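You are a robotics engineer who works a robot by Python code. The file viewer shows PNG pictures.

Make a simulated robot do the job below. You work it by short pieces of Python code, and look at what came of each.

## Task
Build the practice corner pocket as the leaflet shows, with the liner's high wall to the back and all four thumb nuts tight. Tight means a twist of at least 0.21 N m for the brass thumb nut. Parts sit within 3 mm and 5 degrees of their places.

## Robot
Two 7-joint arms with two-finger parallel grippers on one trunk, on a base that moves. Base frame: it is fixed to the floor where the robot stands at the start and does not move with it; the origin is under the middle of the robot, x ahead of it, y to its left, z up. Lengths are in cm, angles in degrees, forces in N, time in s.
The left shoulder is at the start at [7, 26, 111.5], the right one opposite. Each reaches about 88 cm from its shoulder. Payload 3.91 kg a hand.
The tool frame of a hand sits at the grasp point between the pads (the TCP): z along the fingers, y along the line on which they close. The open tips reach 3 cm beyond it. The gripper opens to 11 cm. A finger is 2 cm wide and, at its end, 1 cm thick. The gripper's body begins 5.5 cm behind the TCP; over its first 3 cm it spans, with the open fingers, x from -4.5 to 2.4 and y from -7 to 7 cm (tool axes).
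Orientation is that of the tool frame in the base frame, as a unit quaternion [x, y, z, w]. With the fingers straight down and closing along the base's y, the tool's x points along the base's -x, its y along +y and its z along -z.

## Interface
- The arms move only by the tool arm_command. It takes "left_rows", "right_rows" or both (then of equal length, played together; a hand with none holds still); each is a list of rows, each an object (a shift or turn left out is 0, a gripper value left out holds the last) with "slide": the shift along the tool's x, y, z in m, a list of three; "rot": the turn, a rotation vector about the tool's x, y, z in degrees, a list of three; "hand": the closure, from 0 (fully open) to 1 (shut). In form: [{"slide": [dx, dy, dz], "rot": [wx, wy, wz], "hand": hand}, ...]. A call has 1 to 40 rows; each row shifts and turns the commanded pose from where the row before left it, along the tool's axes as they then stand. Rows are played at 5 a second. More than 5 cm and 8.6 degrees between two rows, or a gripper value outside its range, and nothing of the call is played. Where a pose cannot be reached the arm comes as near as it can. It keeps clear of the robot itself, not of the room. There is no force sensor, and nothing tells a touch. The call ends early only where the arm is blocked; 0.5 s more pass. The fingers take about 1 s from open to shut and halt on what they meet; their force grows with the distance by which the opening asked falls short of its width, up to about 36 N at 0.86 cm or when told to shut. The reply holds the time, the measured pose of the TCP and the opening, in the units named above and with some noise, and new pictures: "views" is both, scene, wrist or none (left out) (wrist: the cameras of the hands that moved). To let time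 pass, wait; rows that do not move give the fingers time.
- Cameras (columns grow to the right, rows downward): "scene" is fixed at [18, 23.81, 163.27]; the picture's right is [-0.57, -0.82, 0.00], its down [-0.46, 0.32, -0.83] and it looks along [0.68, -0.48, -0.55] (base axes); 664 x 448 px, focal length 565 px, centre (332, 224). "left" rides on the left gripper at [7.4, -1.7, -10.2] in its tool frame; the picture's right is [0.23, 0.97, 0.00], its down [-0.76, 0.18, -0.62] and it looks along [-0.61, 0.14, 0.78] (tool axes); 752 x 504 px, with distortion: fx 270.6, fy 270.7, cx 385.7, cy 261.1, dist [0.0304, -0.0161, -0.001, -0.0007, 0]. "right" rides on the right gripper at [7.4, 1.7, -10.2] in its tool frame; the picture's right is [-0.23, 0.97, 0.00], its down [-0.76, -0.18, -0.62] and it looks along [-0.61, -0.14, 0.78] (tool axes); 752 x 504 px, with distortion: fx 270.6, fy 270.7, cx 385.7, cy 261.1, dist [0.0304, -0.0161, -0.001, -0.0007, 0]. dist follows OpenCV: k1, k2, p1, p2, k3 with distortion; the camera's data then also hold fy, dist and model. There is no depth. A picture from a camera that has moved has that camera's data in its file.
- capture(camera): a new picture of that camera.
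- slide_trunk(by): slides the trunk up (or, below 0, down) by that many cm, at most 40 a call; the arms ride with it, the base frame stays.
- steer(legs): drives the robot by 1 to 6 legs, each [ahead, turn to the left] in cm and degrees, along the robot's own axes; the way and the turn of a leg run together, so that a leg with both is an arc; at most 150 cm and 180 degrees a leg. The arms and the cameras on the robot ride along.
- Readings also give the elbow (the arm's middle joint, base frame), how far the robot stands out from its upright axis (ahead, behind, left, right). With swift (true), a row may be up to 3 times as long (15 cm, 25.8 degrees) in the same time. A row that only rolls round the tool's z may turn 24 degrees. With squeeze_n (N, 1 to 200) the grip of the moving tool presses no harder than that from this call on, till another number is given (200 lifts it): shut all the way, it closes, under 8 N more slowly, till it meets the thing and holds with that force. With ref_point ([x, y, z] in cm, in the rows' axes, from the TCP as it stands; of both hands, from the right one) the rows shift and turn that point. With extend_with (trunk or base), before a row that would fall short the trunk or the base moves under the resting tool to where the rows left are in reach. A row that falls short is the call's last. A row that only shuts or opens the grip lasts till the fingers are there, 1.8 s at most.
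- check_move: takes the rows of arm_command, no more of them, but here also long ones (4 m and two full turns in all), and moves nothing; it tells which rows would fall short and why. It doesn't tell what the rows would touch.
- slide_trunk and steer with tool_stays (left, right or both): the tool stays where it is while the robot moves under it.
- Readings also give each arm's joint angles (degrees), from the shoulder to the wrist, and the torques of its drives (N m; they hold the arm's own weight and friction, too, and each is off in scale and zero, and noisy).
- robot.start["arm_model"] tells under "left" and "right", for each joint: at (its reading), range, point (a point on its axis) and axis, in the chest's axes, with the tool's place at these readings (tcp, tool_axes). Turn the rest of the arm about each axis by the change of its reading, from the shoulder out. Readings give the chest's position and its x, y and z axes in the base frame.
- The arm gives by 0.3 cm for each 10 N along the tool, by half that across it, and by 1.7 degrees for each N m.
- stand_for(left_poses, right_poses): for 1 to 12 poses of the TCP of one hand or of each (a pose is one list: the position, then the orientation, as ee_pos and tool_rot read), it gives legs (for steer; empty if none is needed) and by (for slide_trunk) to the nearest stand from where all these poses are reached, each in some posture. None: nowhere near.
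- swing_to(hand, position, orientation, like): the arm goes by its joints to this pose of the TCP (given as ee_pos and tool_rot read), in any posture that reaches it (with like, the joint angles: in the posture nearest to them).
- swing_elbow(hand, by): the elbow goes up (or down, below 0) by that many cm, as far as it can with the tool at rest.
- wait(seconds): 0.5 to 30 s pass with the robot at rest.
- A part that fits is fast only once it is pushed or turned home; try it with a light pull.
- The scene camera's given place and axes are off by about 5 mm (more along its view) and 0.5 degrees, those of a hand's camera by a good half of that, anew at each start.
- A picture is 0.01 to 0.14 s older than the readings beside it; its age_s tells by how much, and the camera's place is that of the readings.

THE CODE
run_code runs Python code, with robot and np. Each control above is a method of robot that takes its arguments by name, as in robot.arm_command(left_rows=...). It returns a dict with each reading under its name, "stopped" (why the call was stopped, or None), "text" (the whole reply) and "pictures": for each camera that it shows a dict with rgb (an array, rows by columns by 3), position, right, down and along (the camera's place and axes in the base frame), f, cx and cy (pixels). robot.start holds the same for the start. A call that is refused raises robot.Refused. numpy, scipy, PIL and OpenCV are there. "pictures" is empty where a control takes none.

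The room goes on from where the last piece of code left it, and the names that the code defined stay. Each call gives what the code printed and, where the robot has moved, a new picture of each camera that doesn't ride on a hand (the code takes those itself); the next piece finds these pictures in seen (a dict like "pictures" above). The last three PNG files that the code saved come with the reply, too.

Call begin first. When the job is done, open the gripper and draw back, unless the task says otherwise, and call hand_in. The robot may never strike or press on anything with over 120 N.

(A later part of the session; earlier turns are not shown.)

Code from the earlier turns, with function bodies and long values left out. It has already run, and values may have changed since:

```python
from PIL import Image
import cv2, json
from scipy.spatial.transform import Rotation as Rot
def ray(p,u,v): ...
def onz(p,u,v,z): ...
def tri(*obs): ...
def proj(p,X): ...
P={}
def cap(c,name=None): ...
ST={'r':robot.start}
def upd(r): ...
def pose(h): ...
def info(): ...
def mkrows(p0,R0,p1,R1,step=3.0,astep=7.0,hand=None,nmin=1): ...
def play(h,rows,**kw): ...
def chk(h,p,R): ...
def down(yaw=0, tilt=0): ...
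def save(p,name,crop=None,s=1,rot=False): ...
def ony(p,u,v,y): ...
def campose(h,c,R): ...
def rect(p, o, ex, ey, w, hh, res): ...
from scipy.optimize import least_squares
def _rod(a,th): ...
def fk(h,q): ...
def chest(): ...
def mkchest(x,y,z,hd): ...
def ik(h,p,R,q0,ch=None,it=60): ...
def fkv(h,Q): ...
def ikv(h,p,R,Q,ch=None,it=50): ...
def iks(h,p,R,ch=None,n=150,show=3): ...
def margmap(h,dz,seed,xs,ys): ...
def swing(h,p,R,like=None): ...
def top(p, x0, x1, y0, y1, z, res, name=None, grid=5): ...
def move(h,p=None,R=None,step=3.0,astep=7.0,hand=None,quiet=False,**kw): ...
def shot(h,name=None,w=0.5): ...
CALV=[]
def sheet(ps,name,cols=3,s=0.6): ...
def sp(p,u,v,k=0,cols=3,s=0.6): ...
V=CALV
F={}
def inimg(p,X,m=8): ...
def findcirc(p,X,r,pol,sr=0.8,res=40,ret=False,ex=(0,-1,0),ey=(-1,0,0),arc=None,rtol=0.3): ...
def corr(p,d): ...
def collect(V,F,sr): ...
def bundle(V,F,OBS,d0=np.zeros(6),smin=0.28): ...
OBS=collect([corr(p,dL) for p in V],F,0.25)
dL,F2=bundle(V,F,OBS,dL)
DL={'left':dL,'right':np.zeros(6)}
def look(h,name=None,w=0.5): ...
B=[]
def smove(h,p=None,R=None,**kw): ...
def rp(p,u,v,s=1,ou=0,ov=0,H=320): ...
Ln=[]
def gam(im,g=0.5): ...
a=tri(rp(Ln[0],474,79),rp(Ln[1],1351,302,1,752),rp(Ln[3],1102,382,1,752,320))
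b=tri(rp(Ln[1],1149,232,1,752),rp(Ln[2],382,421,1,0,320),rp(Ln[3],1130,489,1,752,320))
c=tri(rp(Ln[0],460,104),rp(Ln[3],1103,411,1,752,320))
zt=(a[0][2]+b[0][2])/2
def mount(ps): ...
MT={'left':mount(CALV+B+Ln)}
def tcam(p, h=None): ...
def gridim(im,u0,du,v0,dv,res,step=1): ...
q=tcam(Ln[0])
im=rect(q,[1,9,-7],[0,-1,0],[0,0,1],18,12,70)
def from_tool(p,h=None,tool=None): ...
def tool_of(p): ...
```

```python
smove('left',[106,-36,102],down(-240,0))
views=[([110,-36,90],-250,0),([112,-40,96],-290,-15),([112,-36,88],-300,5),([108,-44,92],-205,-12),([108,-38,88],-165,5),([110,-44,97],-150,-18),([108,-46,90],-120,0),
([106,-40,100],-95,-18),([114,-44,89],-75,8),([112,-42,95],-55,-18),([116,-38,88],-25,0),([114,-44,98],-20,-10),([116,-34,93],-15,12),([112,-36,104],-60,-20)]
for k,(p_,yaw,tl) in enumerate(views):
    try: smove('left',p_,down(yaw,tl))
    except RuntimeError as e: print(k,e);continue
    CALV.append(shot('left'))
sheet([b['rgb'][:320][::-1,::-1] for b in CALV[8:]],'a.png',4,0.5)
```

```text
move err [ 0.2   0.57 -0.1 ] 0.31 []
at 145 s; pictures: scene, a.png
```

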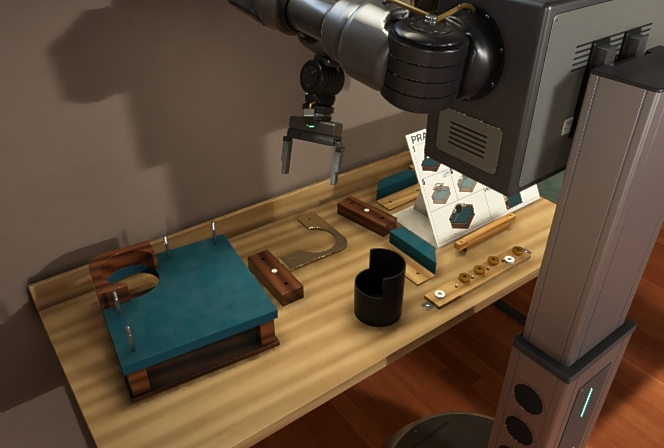

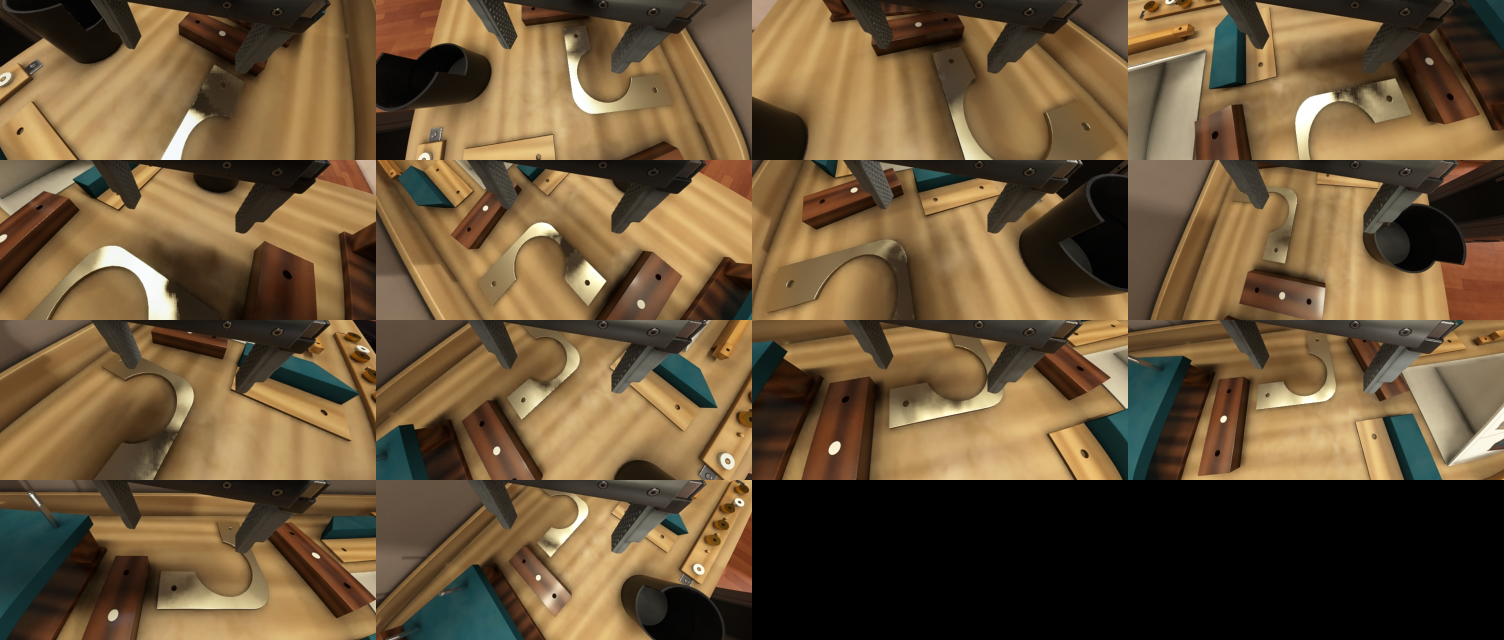

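```python
def mount2(ps):
    # picture pose = tool pose * mount + constant offset
    A=[];b=[]
    for p in ps:
        p=p.get('raw',p);t,R=p['tool'];A.append(np.c_[R.as_matrix(),np.eye(3)]);b.append(p['position']-t)
    A=np.vstack(A);b=np.concatenate(b);A=np.r_[A,np.c_[np.zeros((3,3)),np.eye(3)*0.5]];b=np.r_[b,0,0,0]
    x=np.linalg.lstsq(A,b,rcond=None)[0];print(x,(A@x-b).std());return x[:3],x[3:]
m,off=mount2(CALV+B+Ln);MT['left']=(m,mount(CALV+B+Ln)[1]);OFF={'left':off}
def fuse(p):
    p=p.get('raw',p);t1,R1=p['tool'];t2,R2=tool_of(p)
    return (t1+t2-OFF[p['hand']])/2,Rot.concatenate([R1,R2]).mean()
def fz(p):
    p=p.get('raw',p);tl=fuse(p);q=from_tool(p,tool=tl);q['tool']=tl;q['raw']=p;return q
def bundle2(V,F,OBS,d0,smin=0.3):
    O=[o for o in OBS if o[3]>smin];keys=[k for k in F if sum(o[0]==k for o in O)>=3];O=[o for o in O if o[0] in keys]
    nk=len(keys);idx=[[j for j,o in enumerate(O) if o[1]==i] for i in range(len(V))]
    ki=np.array([keys.index(o[0]) for o in O]);uv=np.array([o[2] for o in O]);w=np.array([1/0.12 if 'dot' in o[0] else 1/0.25 for o in O])
    def res(x):
        X=x[6:6+3*nk].reshape(-1,3);E=x[6+3*nk:].reshape(-1,6);r=np.zeros((len(O),2))
        for i,p in enumerate(V):
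            if idx[i]: r[idx[i]]=proj(corr(p,x[:6]+E[i]),X[ki[idx[i]]])-uv[idx[i]]
        return np.r_[(r*w[:,None]).ravel(),(E/[.05,.05,.05,.06,.06,.06]).ravel(),x[:3]/0.35,x[3:6]/0.35]
    o=least_squares(res,np.r_[d0,np.concatenate([F[k] for k in keys]),np.zeros(6*len(V))],loss='soft_l1',f_scale=1.5,max_nfev=25)
    r=res(o.x)[:2*len(O)].reshape(-1,2)/w[:,None];cov=np.linalg.inv(o.jac.T@o.jac);E=o.x[6+3*nk:].reshape(-1,6)
    print('delta',o.x[:6],'sd',np.sqrt(np.diag(cov))[:6],'rms px',np.sqrt((r**2).mean()),'n',len(O),'E',E.std(0))
    return o.x[:6],{k:o.x[6+3*j:9+3*j] for j,k in enumerate(keys)}
V=[fz(p) for p in CALV];F['hP2']=np.array([129.0,-47.3,76.5])
OBS=collect([corr(p,dL) for p in V],F,0.45)
dL,F2=bundle2(V,F,OBS,dL);F.update(F2);DL['left']=dL
for k,v in F2.items(): print(k,v,np.median([o[4] for o in OBS if o[0]==k and o[3]>0.3]))
print('spacings',np.linalg.norm(F['hA1']-F['hA2']),np.linalg.norm(F['hB1']-F['hB2']),np.linalg.norm(F['hC1']-F['hC2']),np.linalg.norm(F['hP1']-F['hP2']))
q=tcam(Ln[0]);im=rect(q,[1,9,-7],[0,-1,0],[0,0,1],18,12,70)
Image.fromarray(gridim(gam(im,0.7),9,-1,-7,1,70)).save('a.png')
```

```text
[  7.343  -1.707 -10.187  -0.064  -0.093   0.055] 0.07997488602674457
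spread [0.11  0.127 0.064] 0.11922163491106025
delta [ 0.027  0.269 -0.209 -0.068  0.478 -0.21 ] sd [0.028 0.055 0.067 0.05  0.074 0.092] rms px 0.11010764864522996 n 93 E [0.03  0.028 0.026 0.013 0.021 0.026]
dotA [111.687 -25.159  79.58 ] 0.6619301075269755
hA1 [117.166 -25.225  79.545] 0.43861346035922744
hA2 [106.187 -25.08   79.51 ] 0.43784800719953465
dotB [120.291 -59.415  79.562] 0.6705738055116525
hB1 [125.67  -58.322  79.479] 0.4141793460443527
hB2 [114.916 -60.609  79.437] 0.4251965556901526
hP1 [115.837 -32.855  76.683] 0.4607637045974804
hC1 [105.155 -54.706  76.449] 0.4395991478992677
hC2 [ 94.28  -54.811  76.686] 0.4369754046414386
spacings 10.980056489610401 10.994330331835268 10.878874938021701 19.543518853144192
at 145 s; pictures: a.png
```

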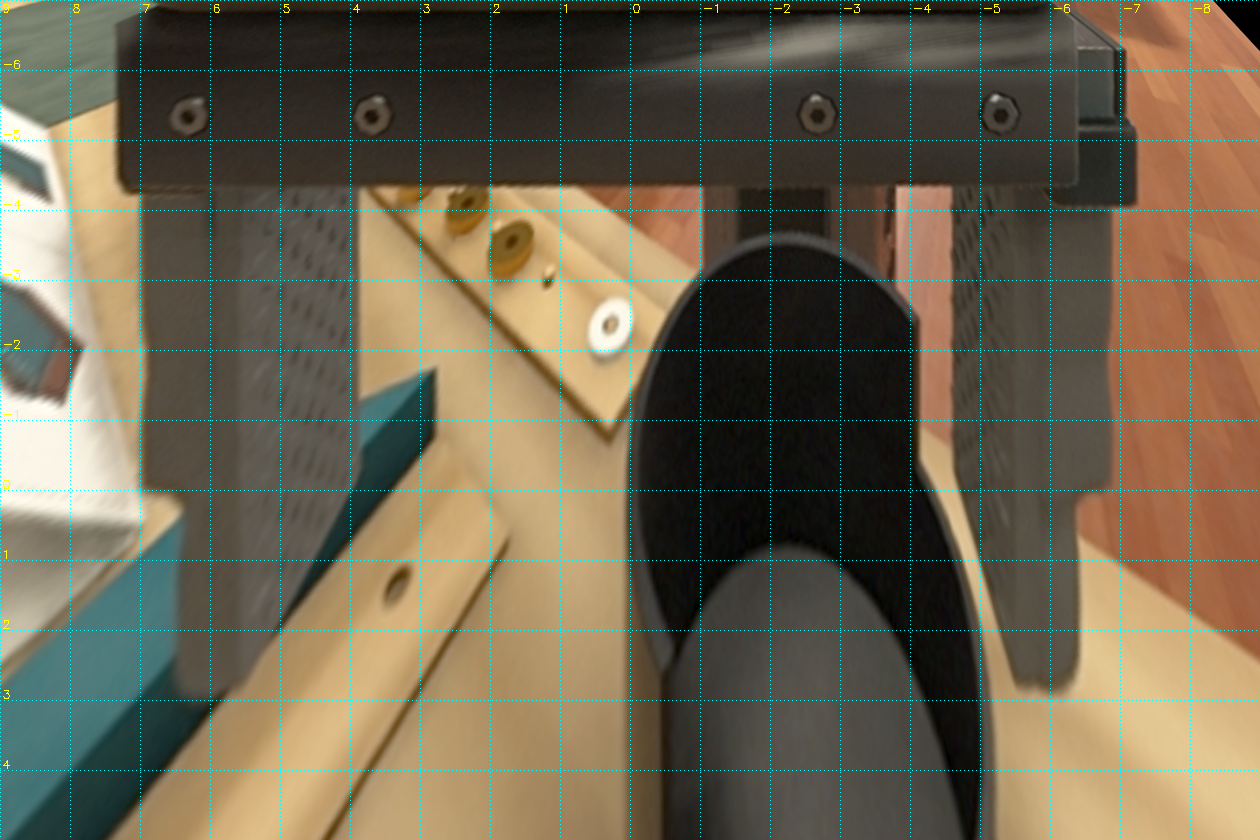

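```python
def cal(p):
    q=fz(p);return corr(q,DL[q['hand']])
def look(h='left',name=None,w=0.5):
    q=cal(shot(h,None,w))
    if name:P[name]=q
    return q
B=[cal(b) for b in B];Ln=[cal(b) for b in Ln]
a=tri(rp(Ln[0],474,79),rp(Ln[1],1351,302,1,752),rp(Ln[3],1102,382,1,752,320));print(a)
b=tri(rp(Ln[1],1149,232,1,752),rp(Ln[2],382,421,1,0,320),rp(Ln[3],1130,489,1,752,320));print(b)
tl=[]
# image angle th: direction = cos*ex+sin*ey = (-sin, -cos) in (x,y); base angle A -> th
def arcb(a0,a1,n=48): A=np.radians(np.linspace(a0,a1,n));return np.degrees(np.arctan2(-np.cos(A),-np.sin(A)))
for p in Ln:
    C,r,s,im=findcirc(p,[89.75,-38.85,89.8],5.0,-1,sr=0.4,res=25,ret=True,arc=arcb(-205,-20),rtol=0.04);print('high inner',C,r,s,p['position']);tl.append(gam(im))
for p in [B[1],B[3],B[4],B[5]]:
    C,r,s,im=findcirc(p,[118.8,5.1,86.0],5.6,0,sr=0.4,res=25,ret=True,arc=arcb(170,275),rtol=0.02);print('pocket',C,r,s,p['position']);tl.append(cv2.resize(gam(im),tl[0].shape[:2]))
sheet(tl,'a.png',4,1.0)
```

```text
(array([ 85.073, -36.006,  89.441]), array([0.055, 0.106, 0.059]))
(array([ 94.882, -40.144,  89.988]), array([0.123, 0.054, 0.085]))
high inner [ 89.802 -38.781  89.8  ] 4.956518711889003 0.41521691374202147 [102.7   -33.329 110.805]
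high inner [ 89.8   -38.889  89.8  ] 5.001798444527445 0.46117750302077615 [ 97.022 -38.488 108.483]
high inner [ 89.699 -38.829  89.8  ] 4.990752612897771 0.4596064436159621 [ 87.764 -30.566 110.456]
high inner [ 89.801 -38.894  89.8  ] 5.009837331303292 0.3760751289876418 [ 99.22  -44.455 110.439]
pocket [118.732   5.199  86.   ] 5.559699260179968 0.2157024788136058 [107.481 -13.944 112.832]
pocket [118.689   5.248  86.   ] 5.572797600234932 0.5132524337683655 [115.385   7.058 112.612]
pocket [118.685   5.177  86.   ] 5.548081189232197 0.4097431128689095 [110.367   5.263 113.635]
pocket [118.728   5.195  86.   ] 5.555374372944901 0.35764664982873606 [107.756   3.781 113.138]
at 145 s; pictures: a.png
```

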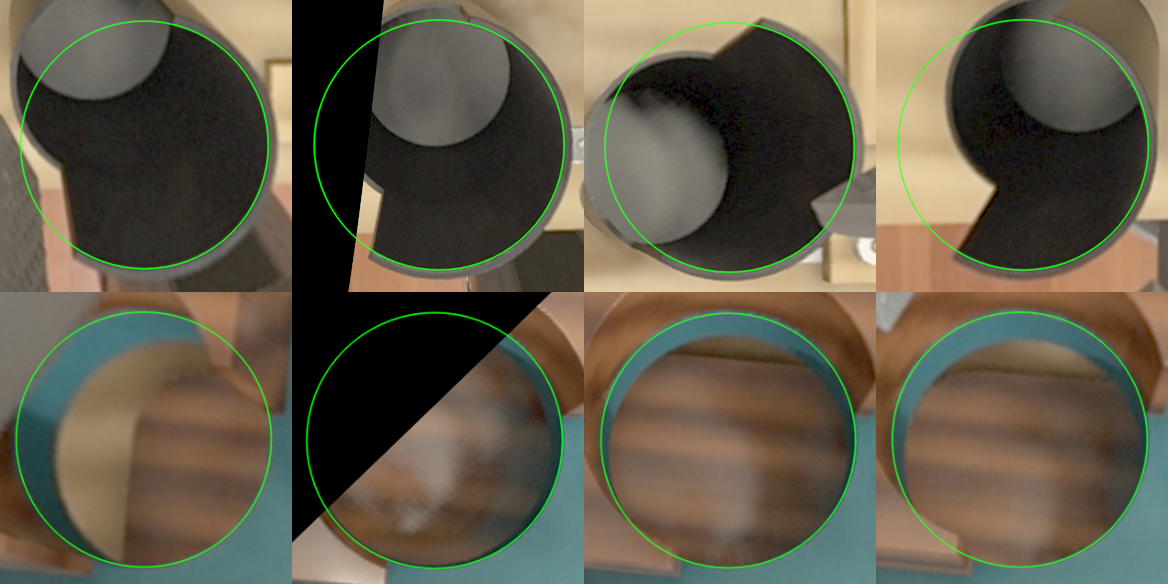

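```python
def fpose(h='left'):
    return fuse(shot(h,None,0))
def delta(h,dp,drv=(0,0,0),step=1.0,astep=3.0,**kw):
    # shift by dp and turn by drv (deg), both in base axes
    p0,R0=pose(h)
    return play(h,mkrows(p0,R0,p0+np.array(dp,float),Rot.from_rotvec(np.radians(drv))*R0,step,astep),**kw)
def fine(h,p,R,n=2,tol=0.06,atol=0.12,g=0.8,v=True):
    p=np.array(p,float)
    for i in range(n+1):
        t,Rm=fpose(h);e=p-t;ea=np.degrees((R*Rm.inv()).as_rotvec())
        if i==n or (np.abs(e).max()<tol and np.abs(ea).max()<atol): break
        delta(h,e*g,ea*g)
    if v: print('at',t,'err',-e,'ang',-ea)
    return t,Rm
def goto(h,p,R,**kw):
    smove(h,p,R,**kw);return fine(h,p,R)
def grip(h,opening,**kw):
    r=upd(robot.arm_command(**{h+'_rows':[{'hand':float(np.clip(1-opening/11,0,1))}]},**kw))
    r=upd(robot.wait(seconds=0.5));print('opening',r[h+'_opening']);return r[h+'_opening']
def view(p,name='a.png',s=2,g=0.8): Image.fromarray(gam(cv2.resize(p['rgb'][:320][::-1,::-1],None,fx=s,fy=s,interpolation=cv2.INTER_CUBIC),g)).save(name)
LC=np.array([89.78,-38.85]);Rl=down(-112.9)
grip('left',5.5)
goto('left',[*LC,96],Rl);print(ST['r']['left_joint angles'])
view(look(),'a.png')
delta('left',[0,0,-9.5],step=1.5);fine('left',[*LC,86.5],Rl)
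p=look(name='lin0');view(p,'b.png',g=0.6)
```

```text
opening 5.52
at [ 89.867 -38.752  96.01 ] err [0.087 0.098 0.01 ] ang [-0.002  0.256  0.156]
[80.5, 4.6, -130.0, 135.7, -65.9, -35.0, 101.6]
at [ 89.857 -38.765  86.54 ] err [0.077 0.085 0.04 ] ang [ 0.077  0.228 -0.385]
at 154 s; pictures: scene, a.png, b.png
```

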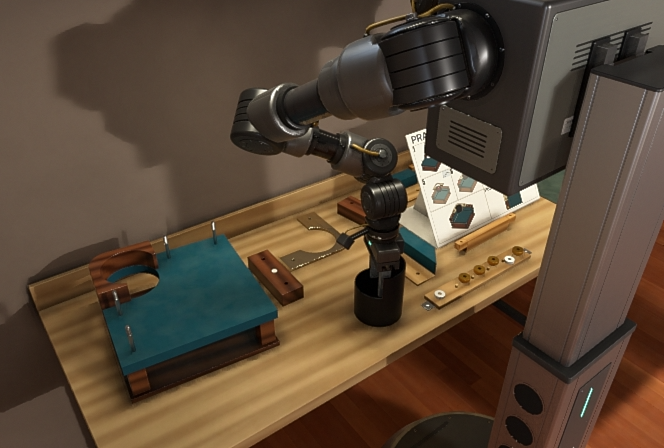

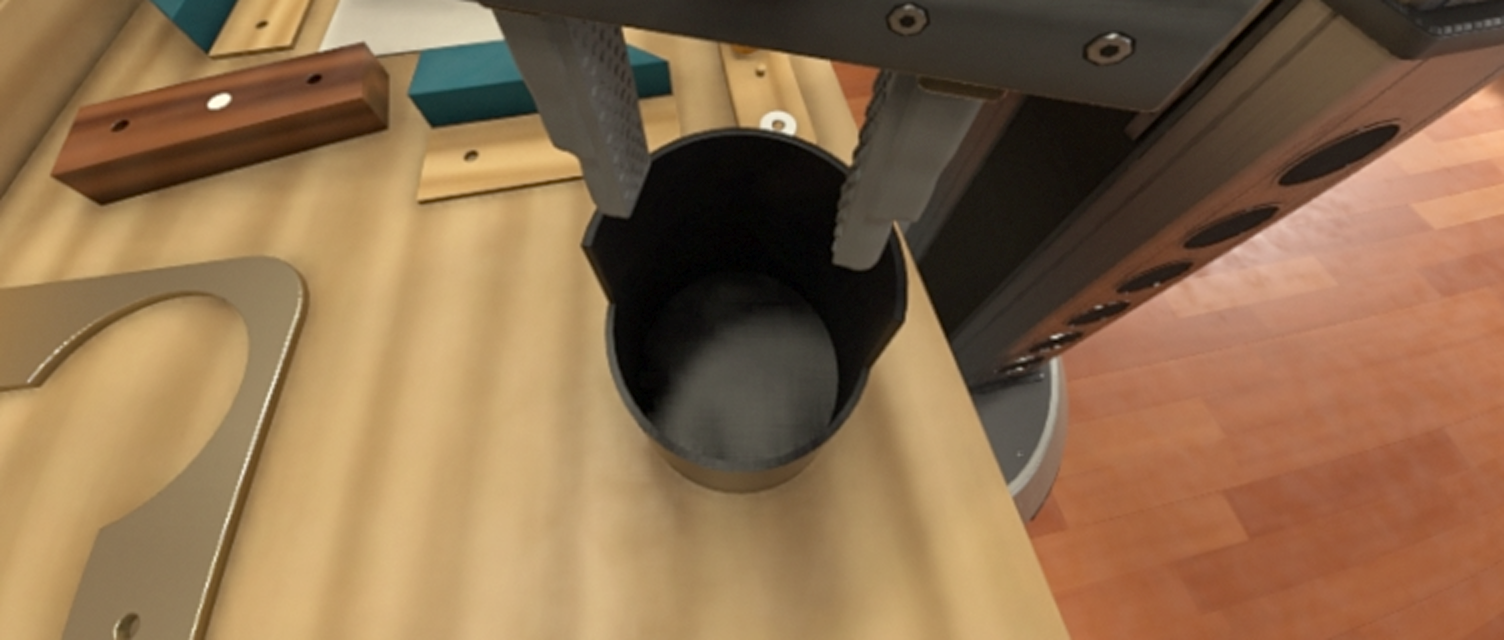

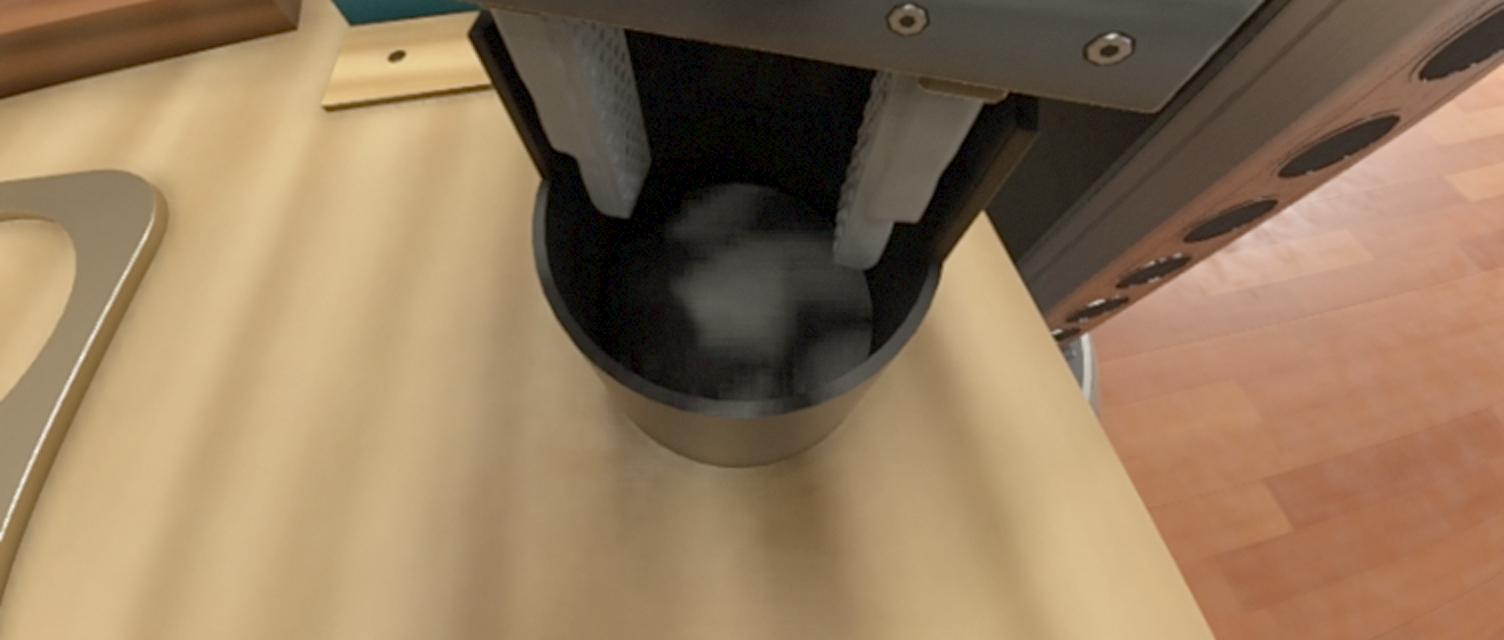

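```python
for o in [6.4,6.8,7.2,7.6]:
    print(o,end=' ');grip('left',o)
p=look(name='lin1');view(p,'b.png',g=0.6)
def liner_in_tool(p,ret=False):
    q=tcam(p)
    A=np.radians(np.linspace(-70,70,48))
    out=[]
    for z in [2.0,2.2]:
        C,r,s,im=findcirc(q,[0,0,z],5.0,-1,sr=0.6,res=25,ret=True,ex=(1,0,0),ey=(0,1,0),arc=np.degrees(A),rtol=0.03);out.append((C,round(r,3),round(s,2)))
    return out
print(liner_in_tool(P['lin0']));print(liner_in_tool(P['lin1']))
```

```text
6.4 opening 6.42
6.8 opening 6.72
7.2 opening 6.89
7.6 opening 7.01
[(array([-0.076, -0.022,  2.   ]), np.float64(5.07), np.float64(0.41)), (array([-0.184,  0.001,  2.2  ]), np.float64(5.143), np.float64(0.41))]
[(array([-0.025,  0.018,  2.   ]), np.float64(5.026), np.float64(0.42)), (array([-0.178,  0.044,  2.2  ]), np.float64(5.134), np.float64(0.42))]
at 164 s; pictures: scene, b.png
```

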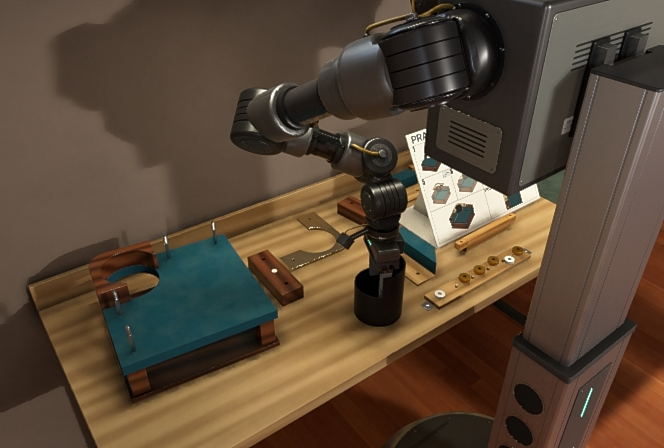

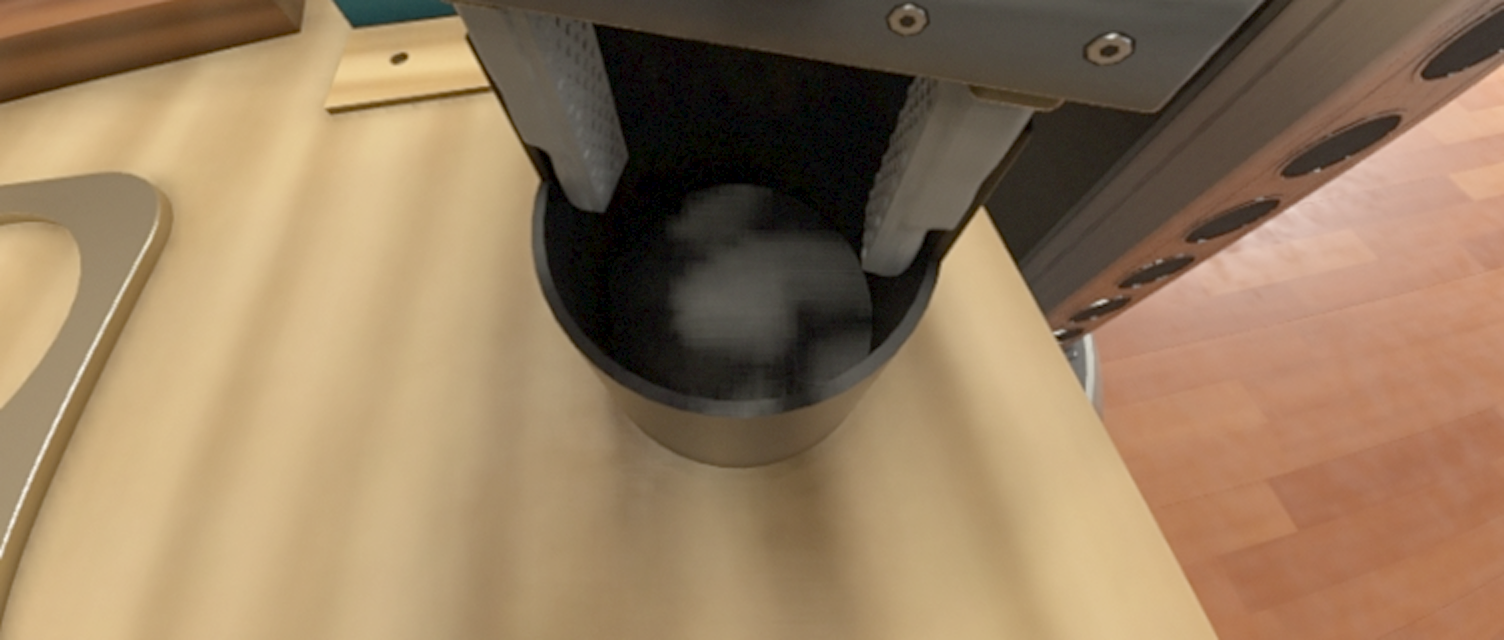

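```python
delta('left',[0,0,2],step=0.5)
p=look(name='lin2');print(liner_in_tool(p),ST['r']['left_opening'])
view(p,'b.png',g=0.6)
```

```text
[(array([-0.027,  0.018,  2.   ]), np.float64(5.026), np.float64(0.44)), (array([-0.178,  0.044,  2.2  ]), np.float64(5.134), np.float64(0.44))] 7.01
at 165 s; pictures: scene, b.png
```

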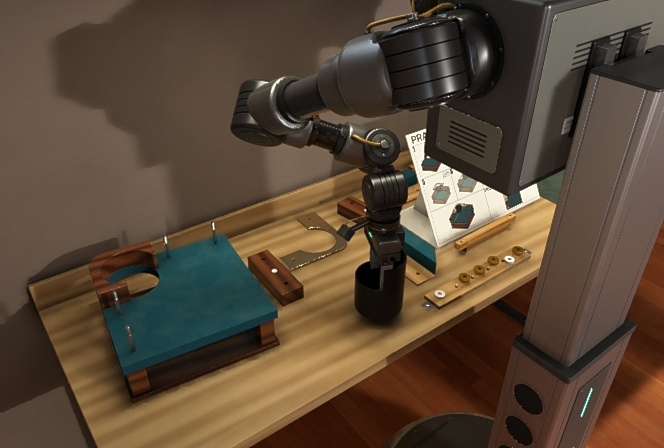

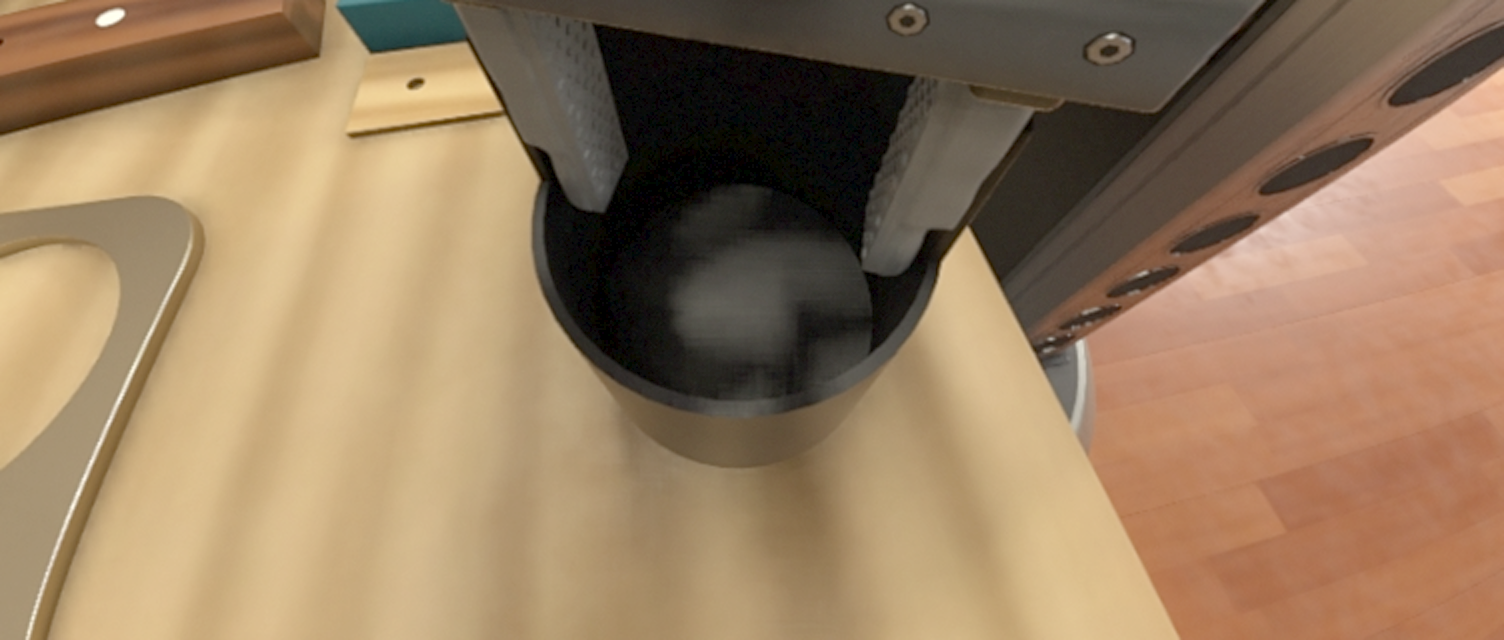

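```python
PC=np.array([118.71,5.20])
smove('left',[92,-38,93],Rl,step=2)
smove('left',[101,-34,104],Rl,step=2)
smove('left',[112,-4,104],down(-60),step=2,astep=5)
Rp=down(39.3)
smove('left',[*PC,103.5],Rp,step=2,astep=6);fine('left',[*PC,103.5],Rp);print(ST['r']['left_joint angles'])
p=look(name='lin3');print(liner_in_tool(p),ST['r']['left_opening'])
view(p,'b.png',g=0.6)
```

```text
at [118.774   5.278 103.568] err [0.064 0.078 0.068] ang [-0.115 -0.184  0.091]
[86.9, 50.5, -106.6, 53.4, -73.2, 9.7, 131.6]
[(array([-0.029,  0.018,  2.   ]), np.float64(5.025), np.float64(0.57)), (array([-0.161,  0.04 ,  2.2  ]), np.float64(5.113), np.float64(0.56))] 7.01
at 178 s; pictures: scene, b.png
```

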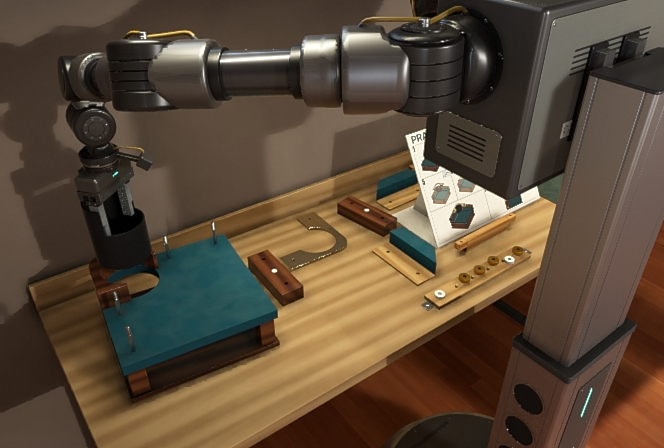

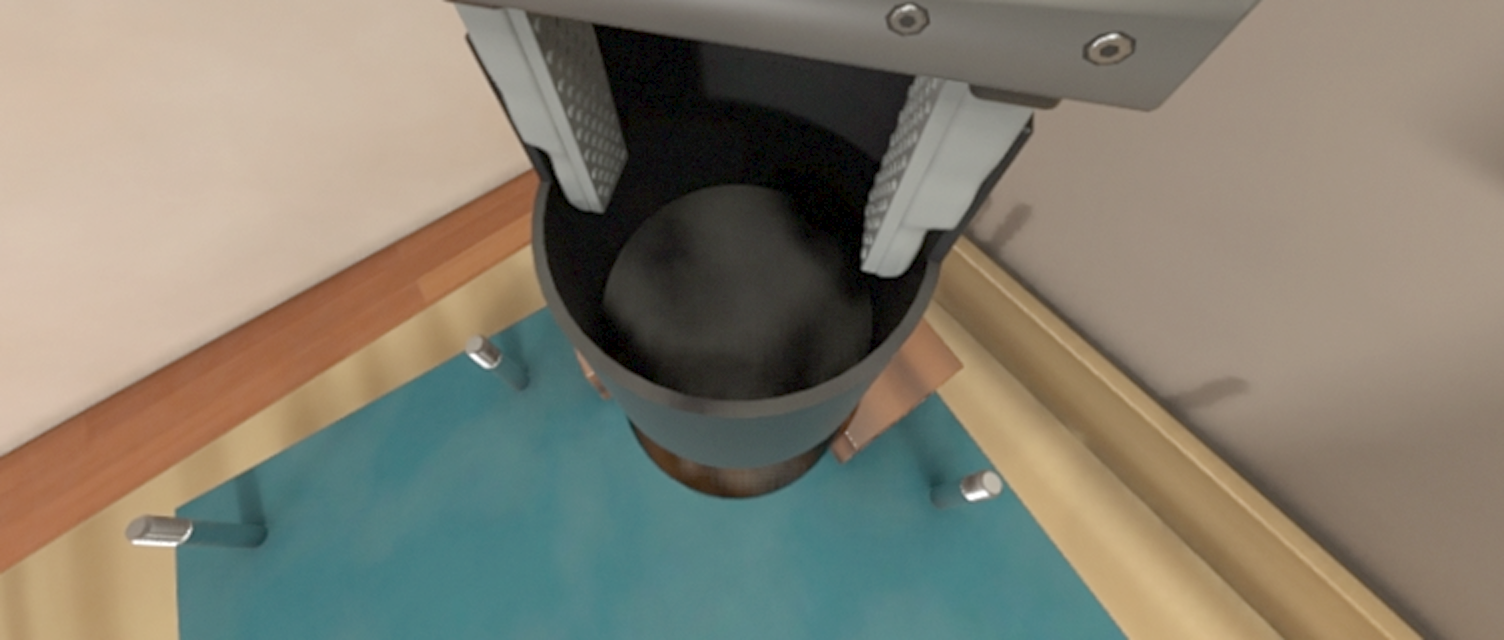

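```python
print(findcirc(p,[*PC,86.0],5.55,0,sr=0.4,res=25,arc=arcb(175,265),rtol=0.002))
def jac(h):
    r=ST['r'];q=np.array(r[h+'_joint angles']);x,T,pts,axs=fk(h,q);c,C=chest()
    return np.r_[C@(np.cross(axs,x-pts).T/100),C@axs.T]
def tq(h='left'): return np.array(ST['r'][h+'_joint torques'])
def wrench(h,t0,t1=None):
    # force of the hand on the world (N, base axes) from the change of torques
    J=jac(h);d=(tq(h) if t1 is None else t1)-t0;w=1/np.array([.4,.4,.25,.25,.05,.05,.04])
    return np.linalg.lstsq(J.T*w[:,None],d*w,rcond=None)[0]
def lower(h,zs,xy,R,fn=None,lim=0.25,corr=0.5):
    t0=None
    for z in zs:
        t,Rm=fpose(h);e=np.array([*xy,z])-t;e[:2]*=corr
        delta(h,e,np.degrees((R*Rm.inv()).as_rotvec())*corr,step=0.5)
        p=look(h,w=0);t=p['tool'][0]
        w=wrench(h,t0) if t0 is not None else np.zeros(6);t0=tq(h)
        print(z,t-[*xy,z],np.degrees((p['tool'][1]*R.inv()).as_rotvec()).round(2),'dW',w.round(1),fn(p) if fn else '')
        if t[2]-z>lim or w[2]<-8: print('contact?');break
    return p
f=lambda p:liner_in_tool(p)[0][0][:2]
p=lower('left',[102,101.2,100.6,100,99,97.5,96.8,96.2,95.5,94],PC,Rp,f)
view(p,'b.png',g=0.6)
```

```text
(array([118.709,   5.204,  86.   ]), np.float64(5.5611), np.float64(0.47064903789138596))
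102 [ 0.059 -0.032 -0.087] [-0.19 -0.04  0.01] dW [0. 0. 0. 0. 0. 0.] [-0.03   0.018]
101.2 [-0.044 -0.121 -0.032] [-0.12 -0.02  0.04] dW [ 5.3  2.9 -1.9 -0.6  1.4 -0. ] [-0.03   0.018]
100.6 [ 0.115 -0.143  0.036] [ 0.27 -0.41 -0.02] dW [-1.9 -0.6  0.2  0.1 -0.4 -0. ] [-0.03   0.018]
100 [-0.238  0.052  0.012] [-0.36 -0.11  0.05] dW [ 2.5  2.5  0.2 -0.2  0.7 -0.1] [-0.03   0.018]
99 [-0.038 -0.02   0.232] [-0.07  0.   -0.02] dW [-0.  -0.  -1.   0.  -0.9  0.1] [-0.027  0.02 ]
97.5 [-0.002 -0.007 -0.104] [-0.02  0.32  0.1 ] dW [-4.9  1.2  1.8  0.4 -1.1 -0. ] [-0.014  0.018]
96.8 [ 0.111 -0.072 -0.014] [0.19 0.19 0.07] dW [ 3.8  0.4 -2.5 -0.5  1.   0. ] [-0.004  0.018]
96.2 [-0.004  0.027  0.091] [ 0.19 -0.31  0.04] dW [-4.3 -1.   2.5  0.4 -0.8  0. ] [-0.021  0.014]
95.5 [-0.069  0.146 -0.195] [ 0.09 -0.32  0.1 ] dW [-3.1 -2.6  0.2 -0.1 -0.6  0. ] [-0.004  0.019]
94 [-0.115 -0.073  0.047] [ 0.02 -0.17  0.07] dW [ 4.9  5.  -1.4 -0.7  1.  -0.1] [-0.004  0.018]
at 187 s; pictures: scene, b.png
```

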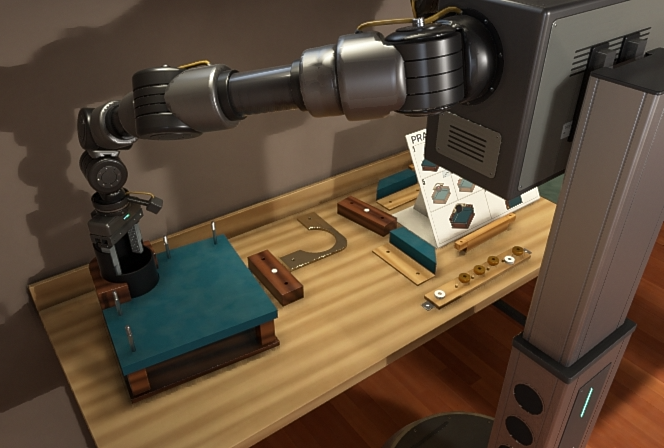

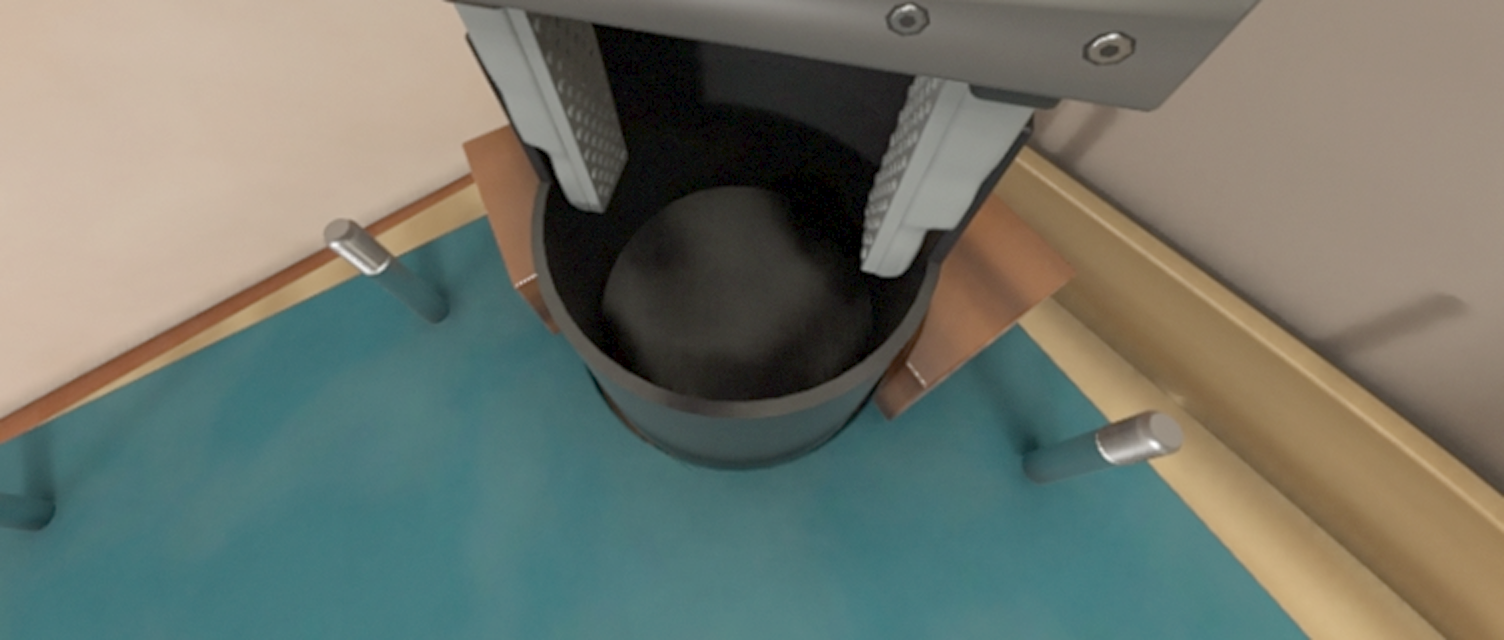

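```python
def lower(h,zs,xy,R,fn=None,lim=0.3,corr=0.25,flim=7):
    t0=None
    for z in zs:
        t,Rm=fpose(h);e=np.array([*xy,z])-t;e[:2]*=corr
        delta(h,e,np.degrees((R*Rm.inv()).as_rotvec())*corr,step=0.5)
        p=look(h,w=0);t=p['tool'][0]
        if t0 is None:t0=tq(h)
        w=wrench(h,t0)
        print(z,t-[*xy,z],np.degrees((p['tool'][1]*R.inv()).as_rotvec()).round(2),'W',w.round(1),fn(p) if fn else '')
        if t[2]-z>lim or w[2]<-flim: print('contact?');break
    return p
p=lower('left',[91,89,88.4,88.1,87.8,87.5,87.2],PC,Rp,f)
view(p,'b.png',g=0.6)
```

```text
91 [ 0.013 -0.001  0.076] [-0.04 -0.18  0.04] W [0. 0. 0. 0. 0. 0.] [-0.003  0.019]
89 [-0.028 -0.049 -0.059] [ 0.1  -0.08  0.08] W [ 35.1  23.8 -18.5  -4.6   9.4  -0.1] [-0.003  0.019]
contact?
at 190 s; pictures: scene, b.png
```

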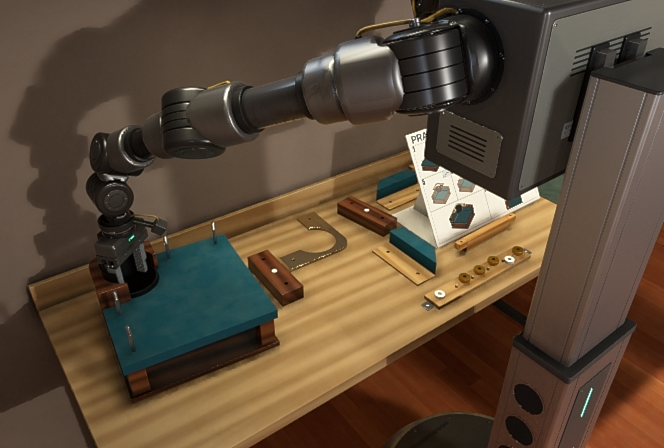

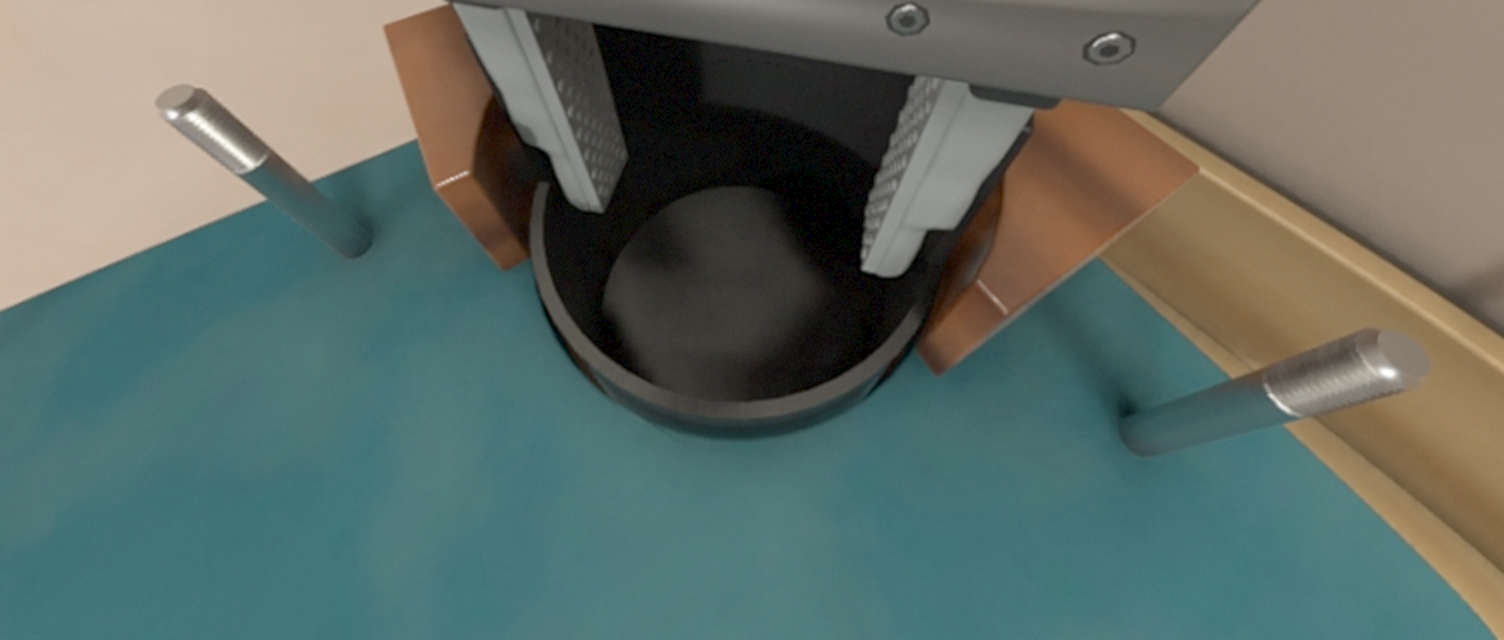

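```python
print(ST['r']['text'])
print(chk('left',[*PC,87.0],Rp))
print(np.linalg.svd(jac('left'))[1])
```

```text
t: 190.1
left_ee_pos: [118.7, 5.19, 88.97]
left_tool_rot: [-0.337, 0.942, 0.001, 0.001]
left_opening: 7.01
left_joint angles: [69.2, 36.4, -115.6, 26.5, -55.2, 23.8, 128.6]
left_joint torques: [22.47, 5.85, 2.09, -3.66, 0.55, -0.14, -0.07]
left_elbow: [99.54, -6.28, 125.7]
right_ee_pos: [117.94, -74.1, 115.08]
right_tool_rot: [0.174, 0.985, -0.001, 0.001]
right_opening: 11.01
right_joint angles: [114.8, 25.7, -125.6, 106.0, -61.0, 14.9, -170.4]
right_joint torques: [19.77, -1.08, 5.59, -2.66, 0.24, 0.11, 0.1]
right_elbow: [106.49, -92.32, 151.36]
left joints allow a turn about the tool's z of: [320.0, -50.0]
trunk travel left (down, up): [-89.6, 4.4]
robot x, y, heading: [65.16, -54.52, 2.3]
stands out: [61.2, 28.4, 62.8, 47.9]
chest position: [65.18, -54.0, 138.6]
chest axes: [[0.9992, 0.041, 0.0004], [-0.041, 0.9992, 0.0006], [-0.0004, -0.0006, 1.0]]
every row is in reach
[1.875 1.678 1.3   0.439 0.339 0.034]
at 190 s; pictures: scene
```

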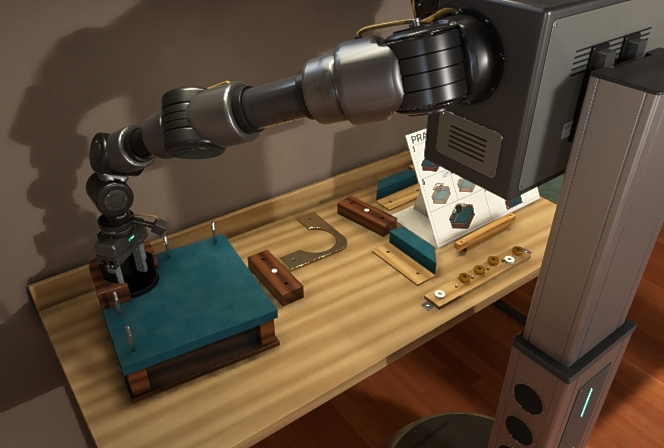

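```python
for i in range(6):
    delta('left',[0,0,-0.3])
    p=look(w=0);t=p['tool'][0];l=liner_in_tool(p)[0]
    print(t,tq(),l,ST['r']['left_joint angles'][3])
    if abs(l[1]-5.025)>0.04 or t[2]>88.94-0.3*(i+1)+0.25: break
view(p,'b.png',g=0.6)
```

```text
[118.739   5.186  88.607] [23.52  6.24  2.47 -3.57  0.87 -0.47 -0.05] (array([-0.002,  0.019,  2.   ]), np.float64(5.025), np.float64(0.52)) 25.1
[118.698   5.176  88.338] [23.28  6.69  2.6  -3.78  1.01 -0.45 -0.07] (array([-0.002,  0.019,  2.   ]), np.float64(5.025), np.float64(0.51)) 23.7
[118.732   5.18   88.042] [23.03  7.08  2.08 -4.16  1.01 -0.5  -0.11] (array([-0.001,  0.02 ,  2.   ]), np.float64(5.024), np.float64(0.51)) 22.3
[118.691   5.157  87.772] [23.87  6.95  2.13 -3.96  0.9  -0.47 -0.06] (array([-0.001,  0.02 ,  2.   ]), np.float64(5.024), np.float64(0.49)) 21.1
[118.684   5.161  87.77 ] [19.22  5.97  1.07 -4.02  0.83 -0.48 -0.01] (array([0.012, 0.024, 2.   ]), np.float64(5.012), np.float64(0.48)) 20.1
at 193 s; pictures: scene, b.png
```

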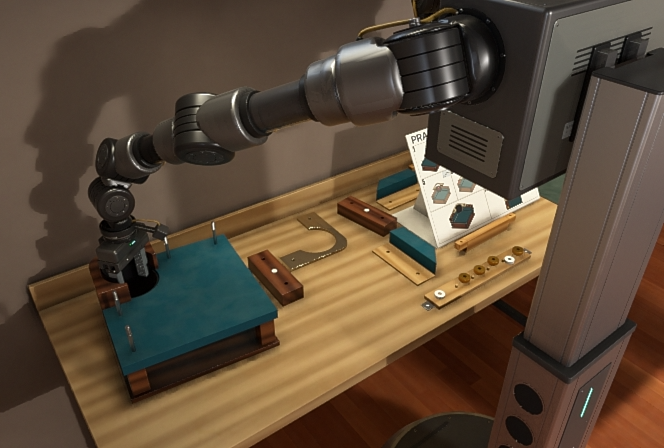

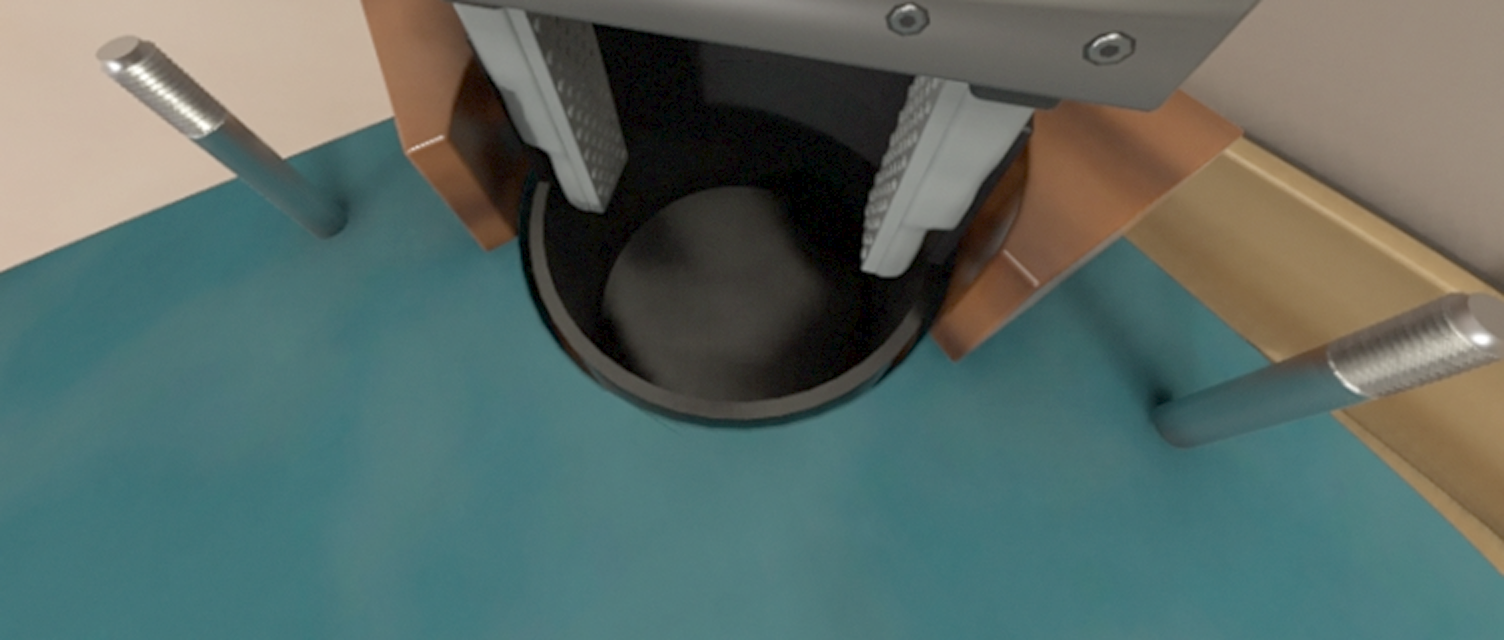

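```python
delta('left',[0,0,0.2]);grip('left',6.5);grip('left',5.5)
smove('left',[*PC,99],Rp,step=2);grip('left',11)
B2=[]
for p_,yaw,tl in [([118,5,100],39,-8),([116,3,99],-50,-5),([113,0,100],-141,-5),([111,2,100],-215,-5)]:
    smove('left',p_,down(yaw,tl));B2.append(look())
sheet([gam(top(p,109,129,-6,14,90.95,25,grid=5),0.6) for p in B2],'a.png',2,1.3)
```

```text
opening 6.47
opening 5.53
opening 10.98
at 212 s; pictures: scene, a.png
```

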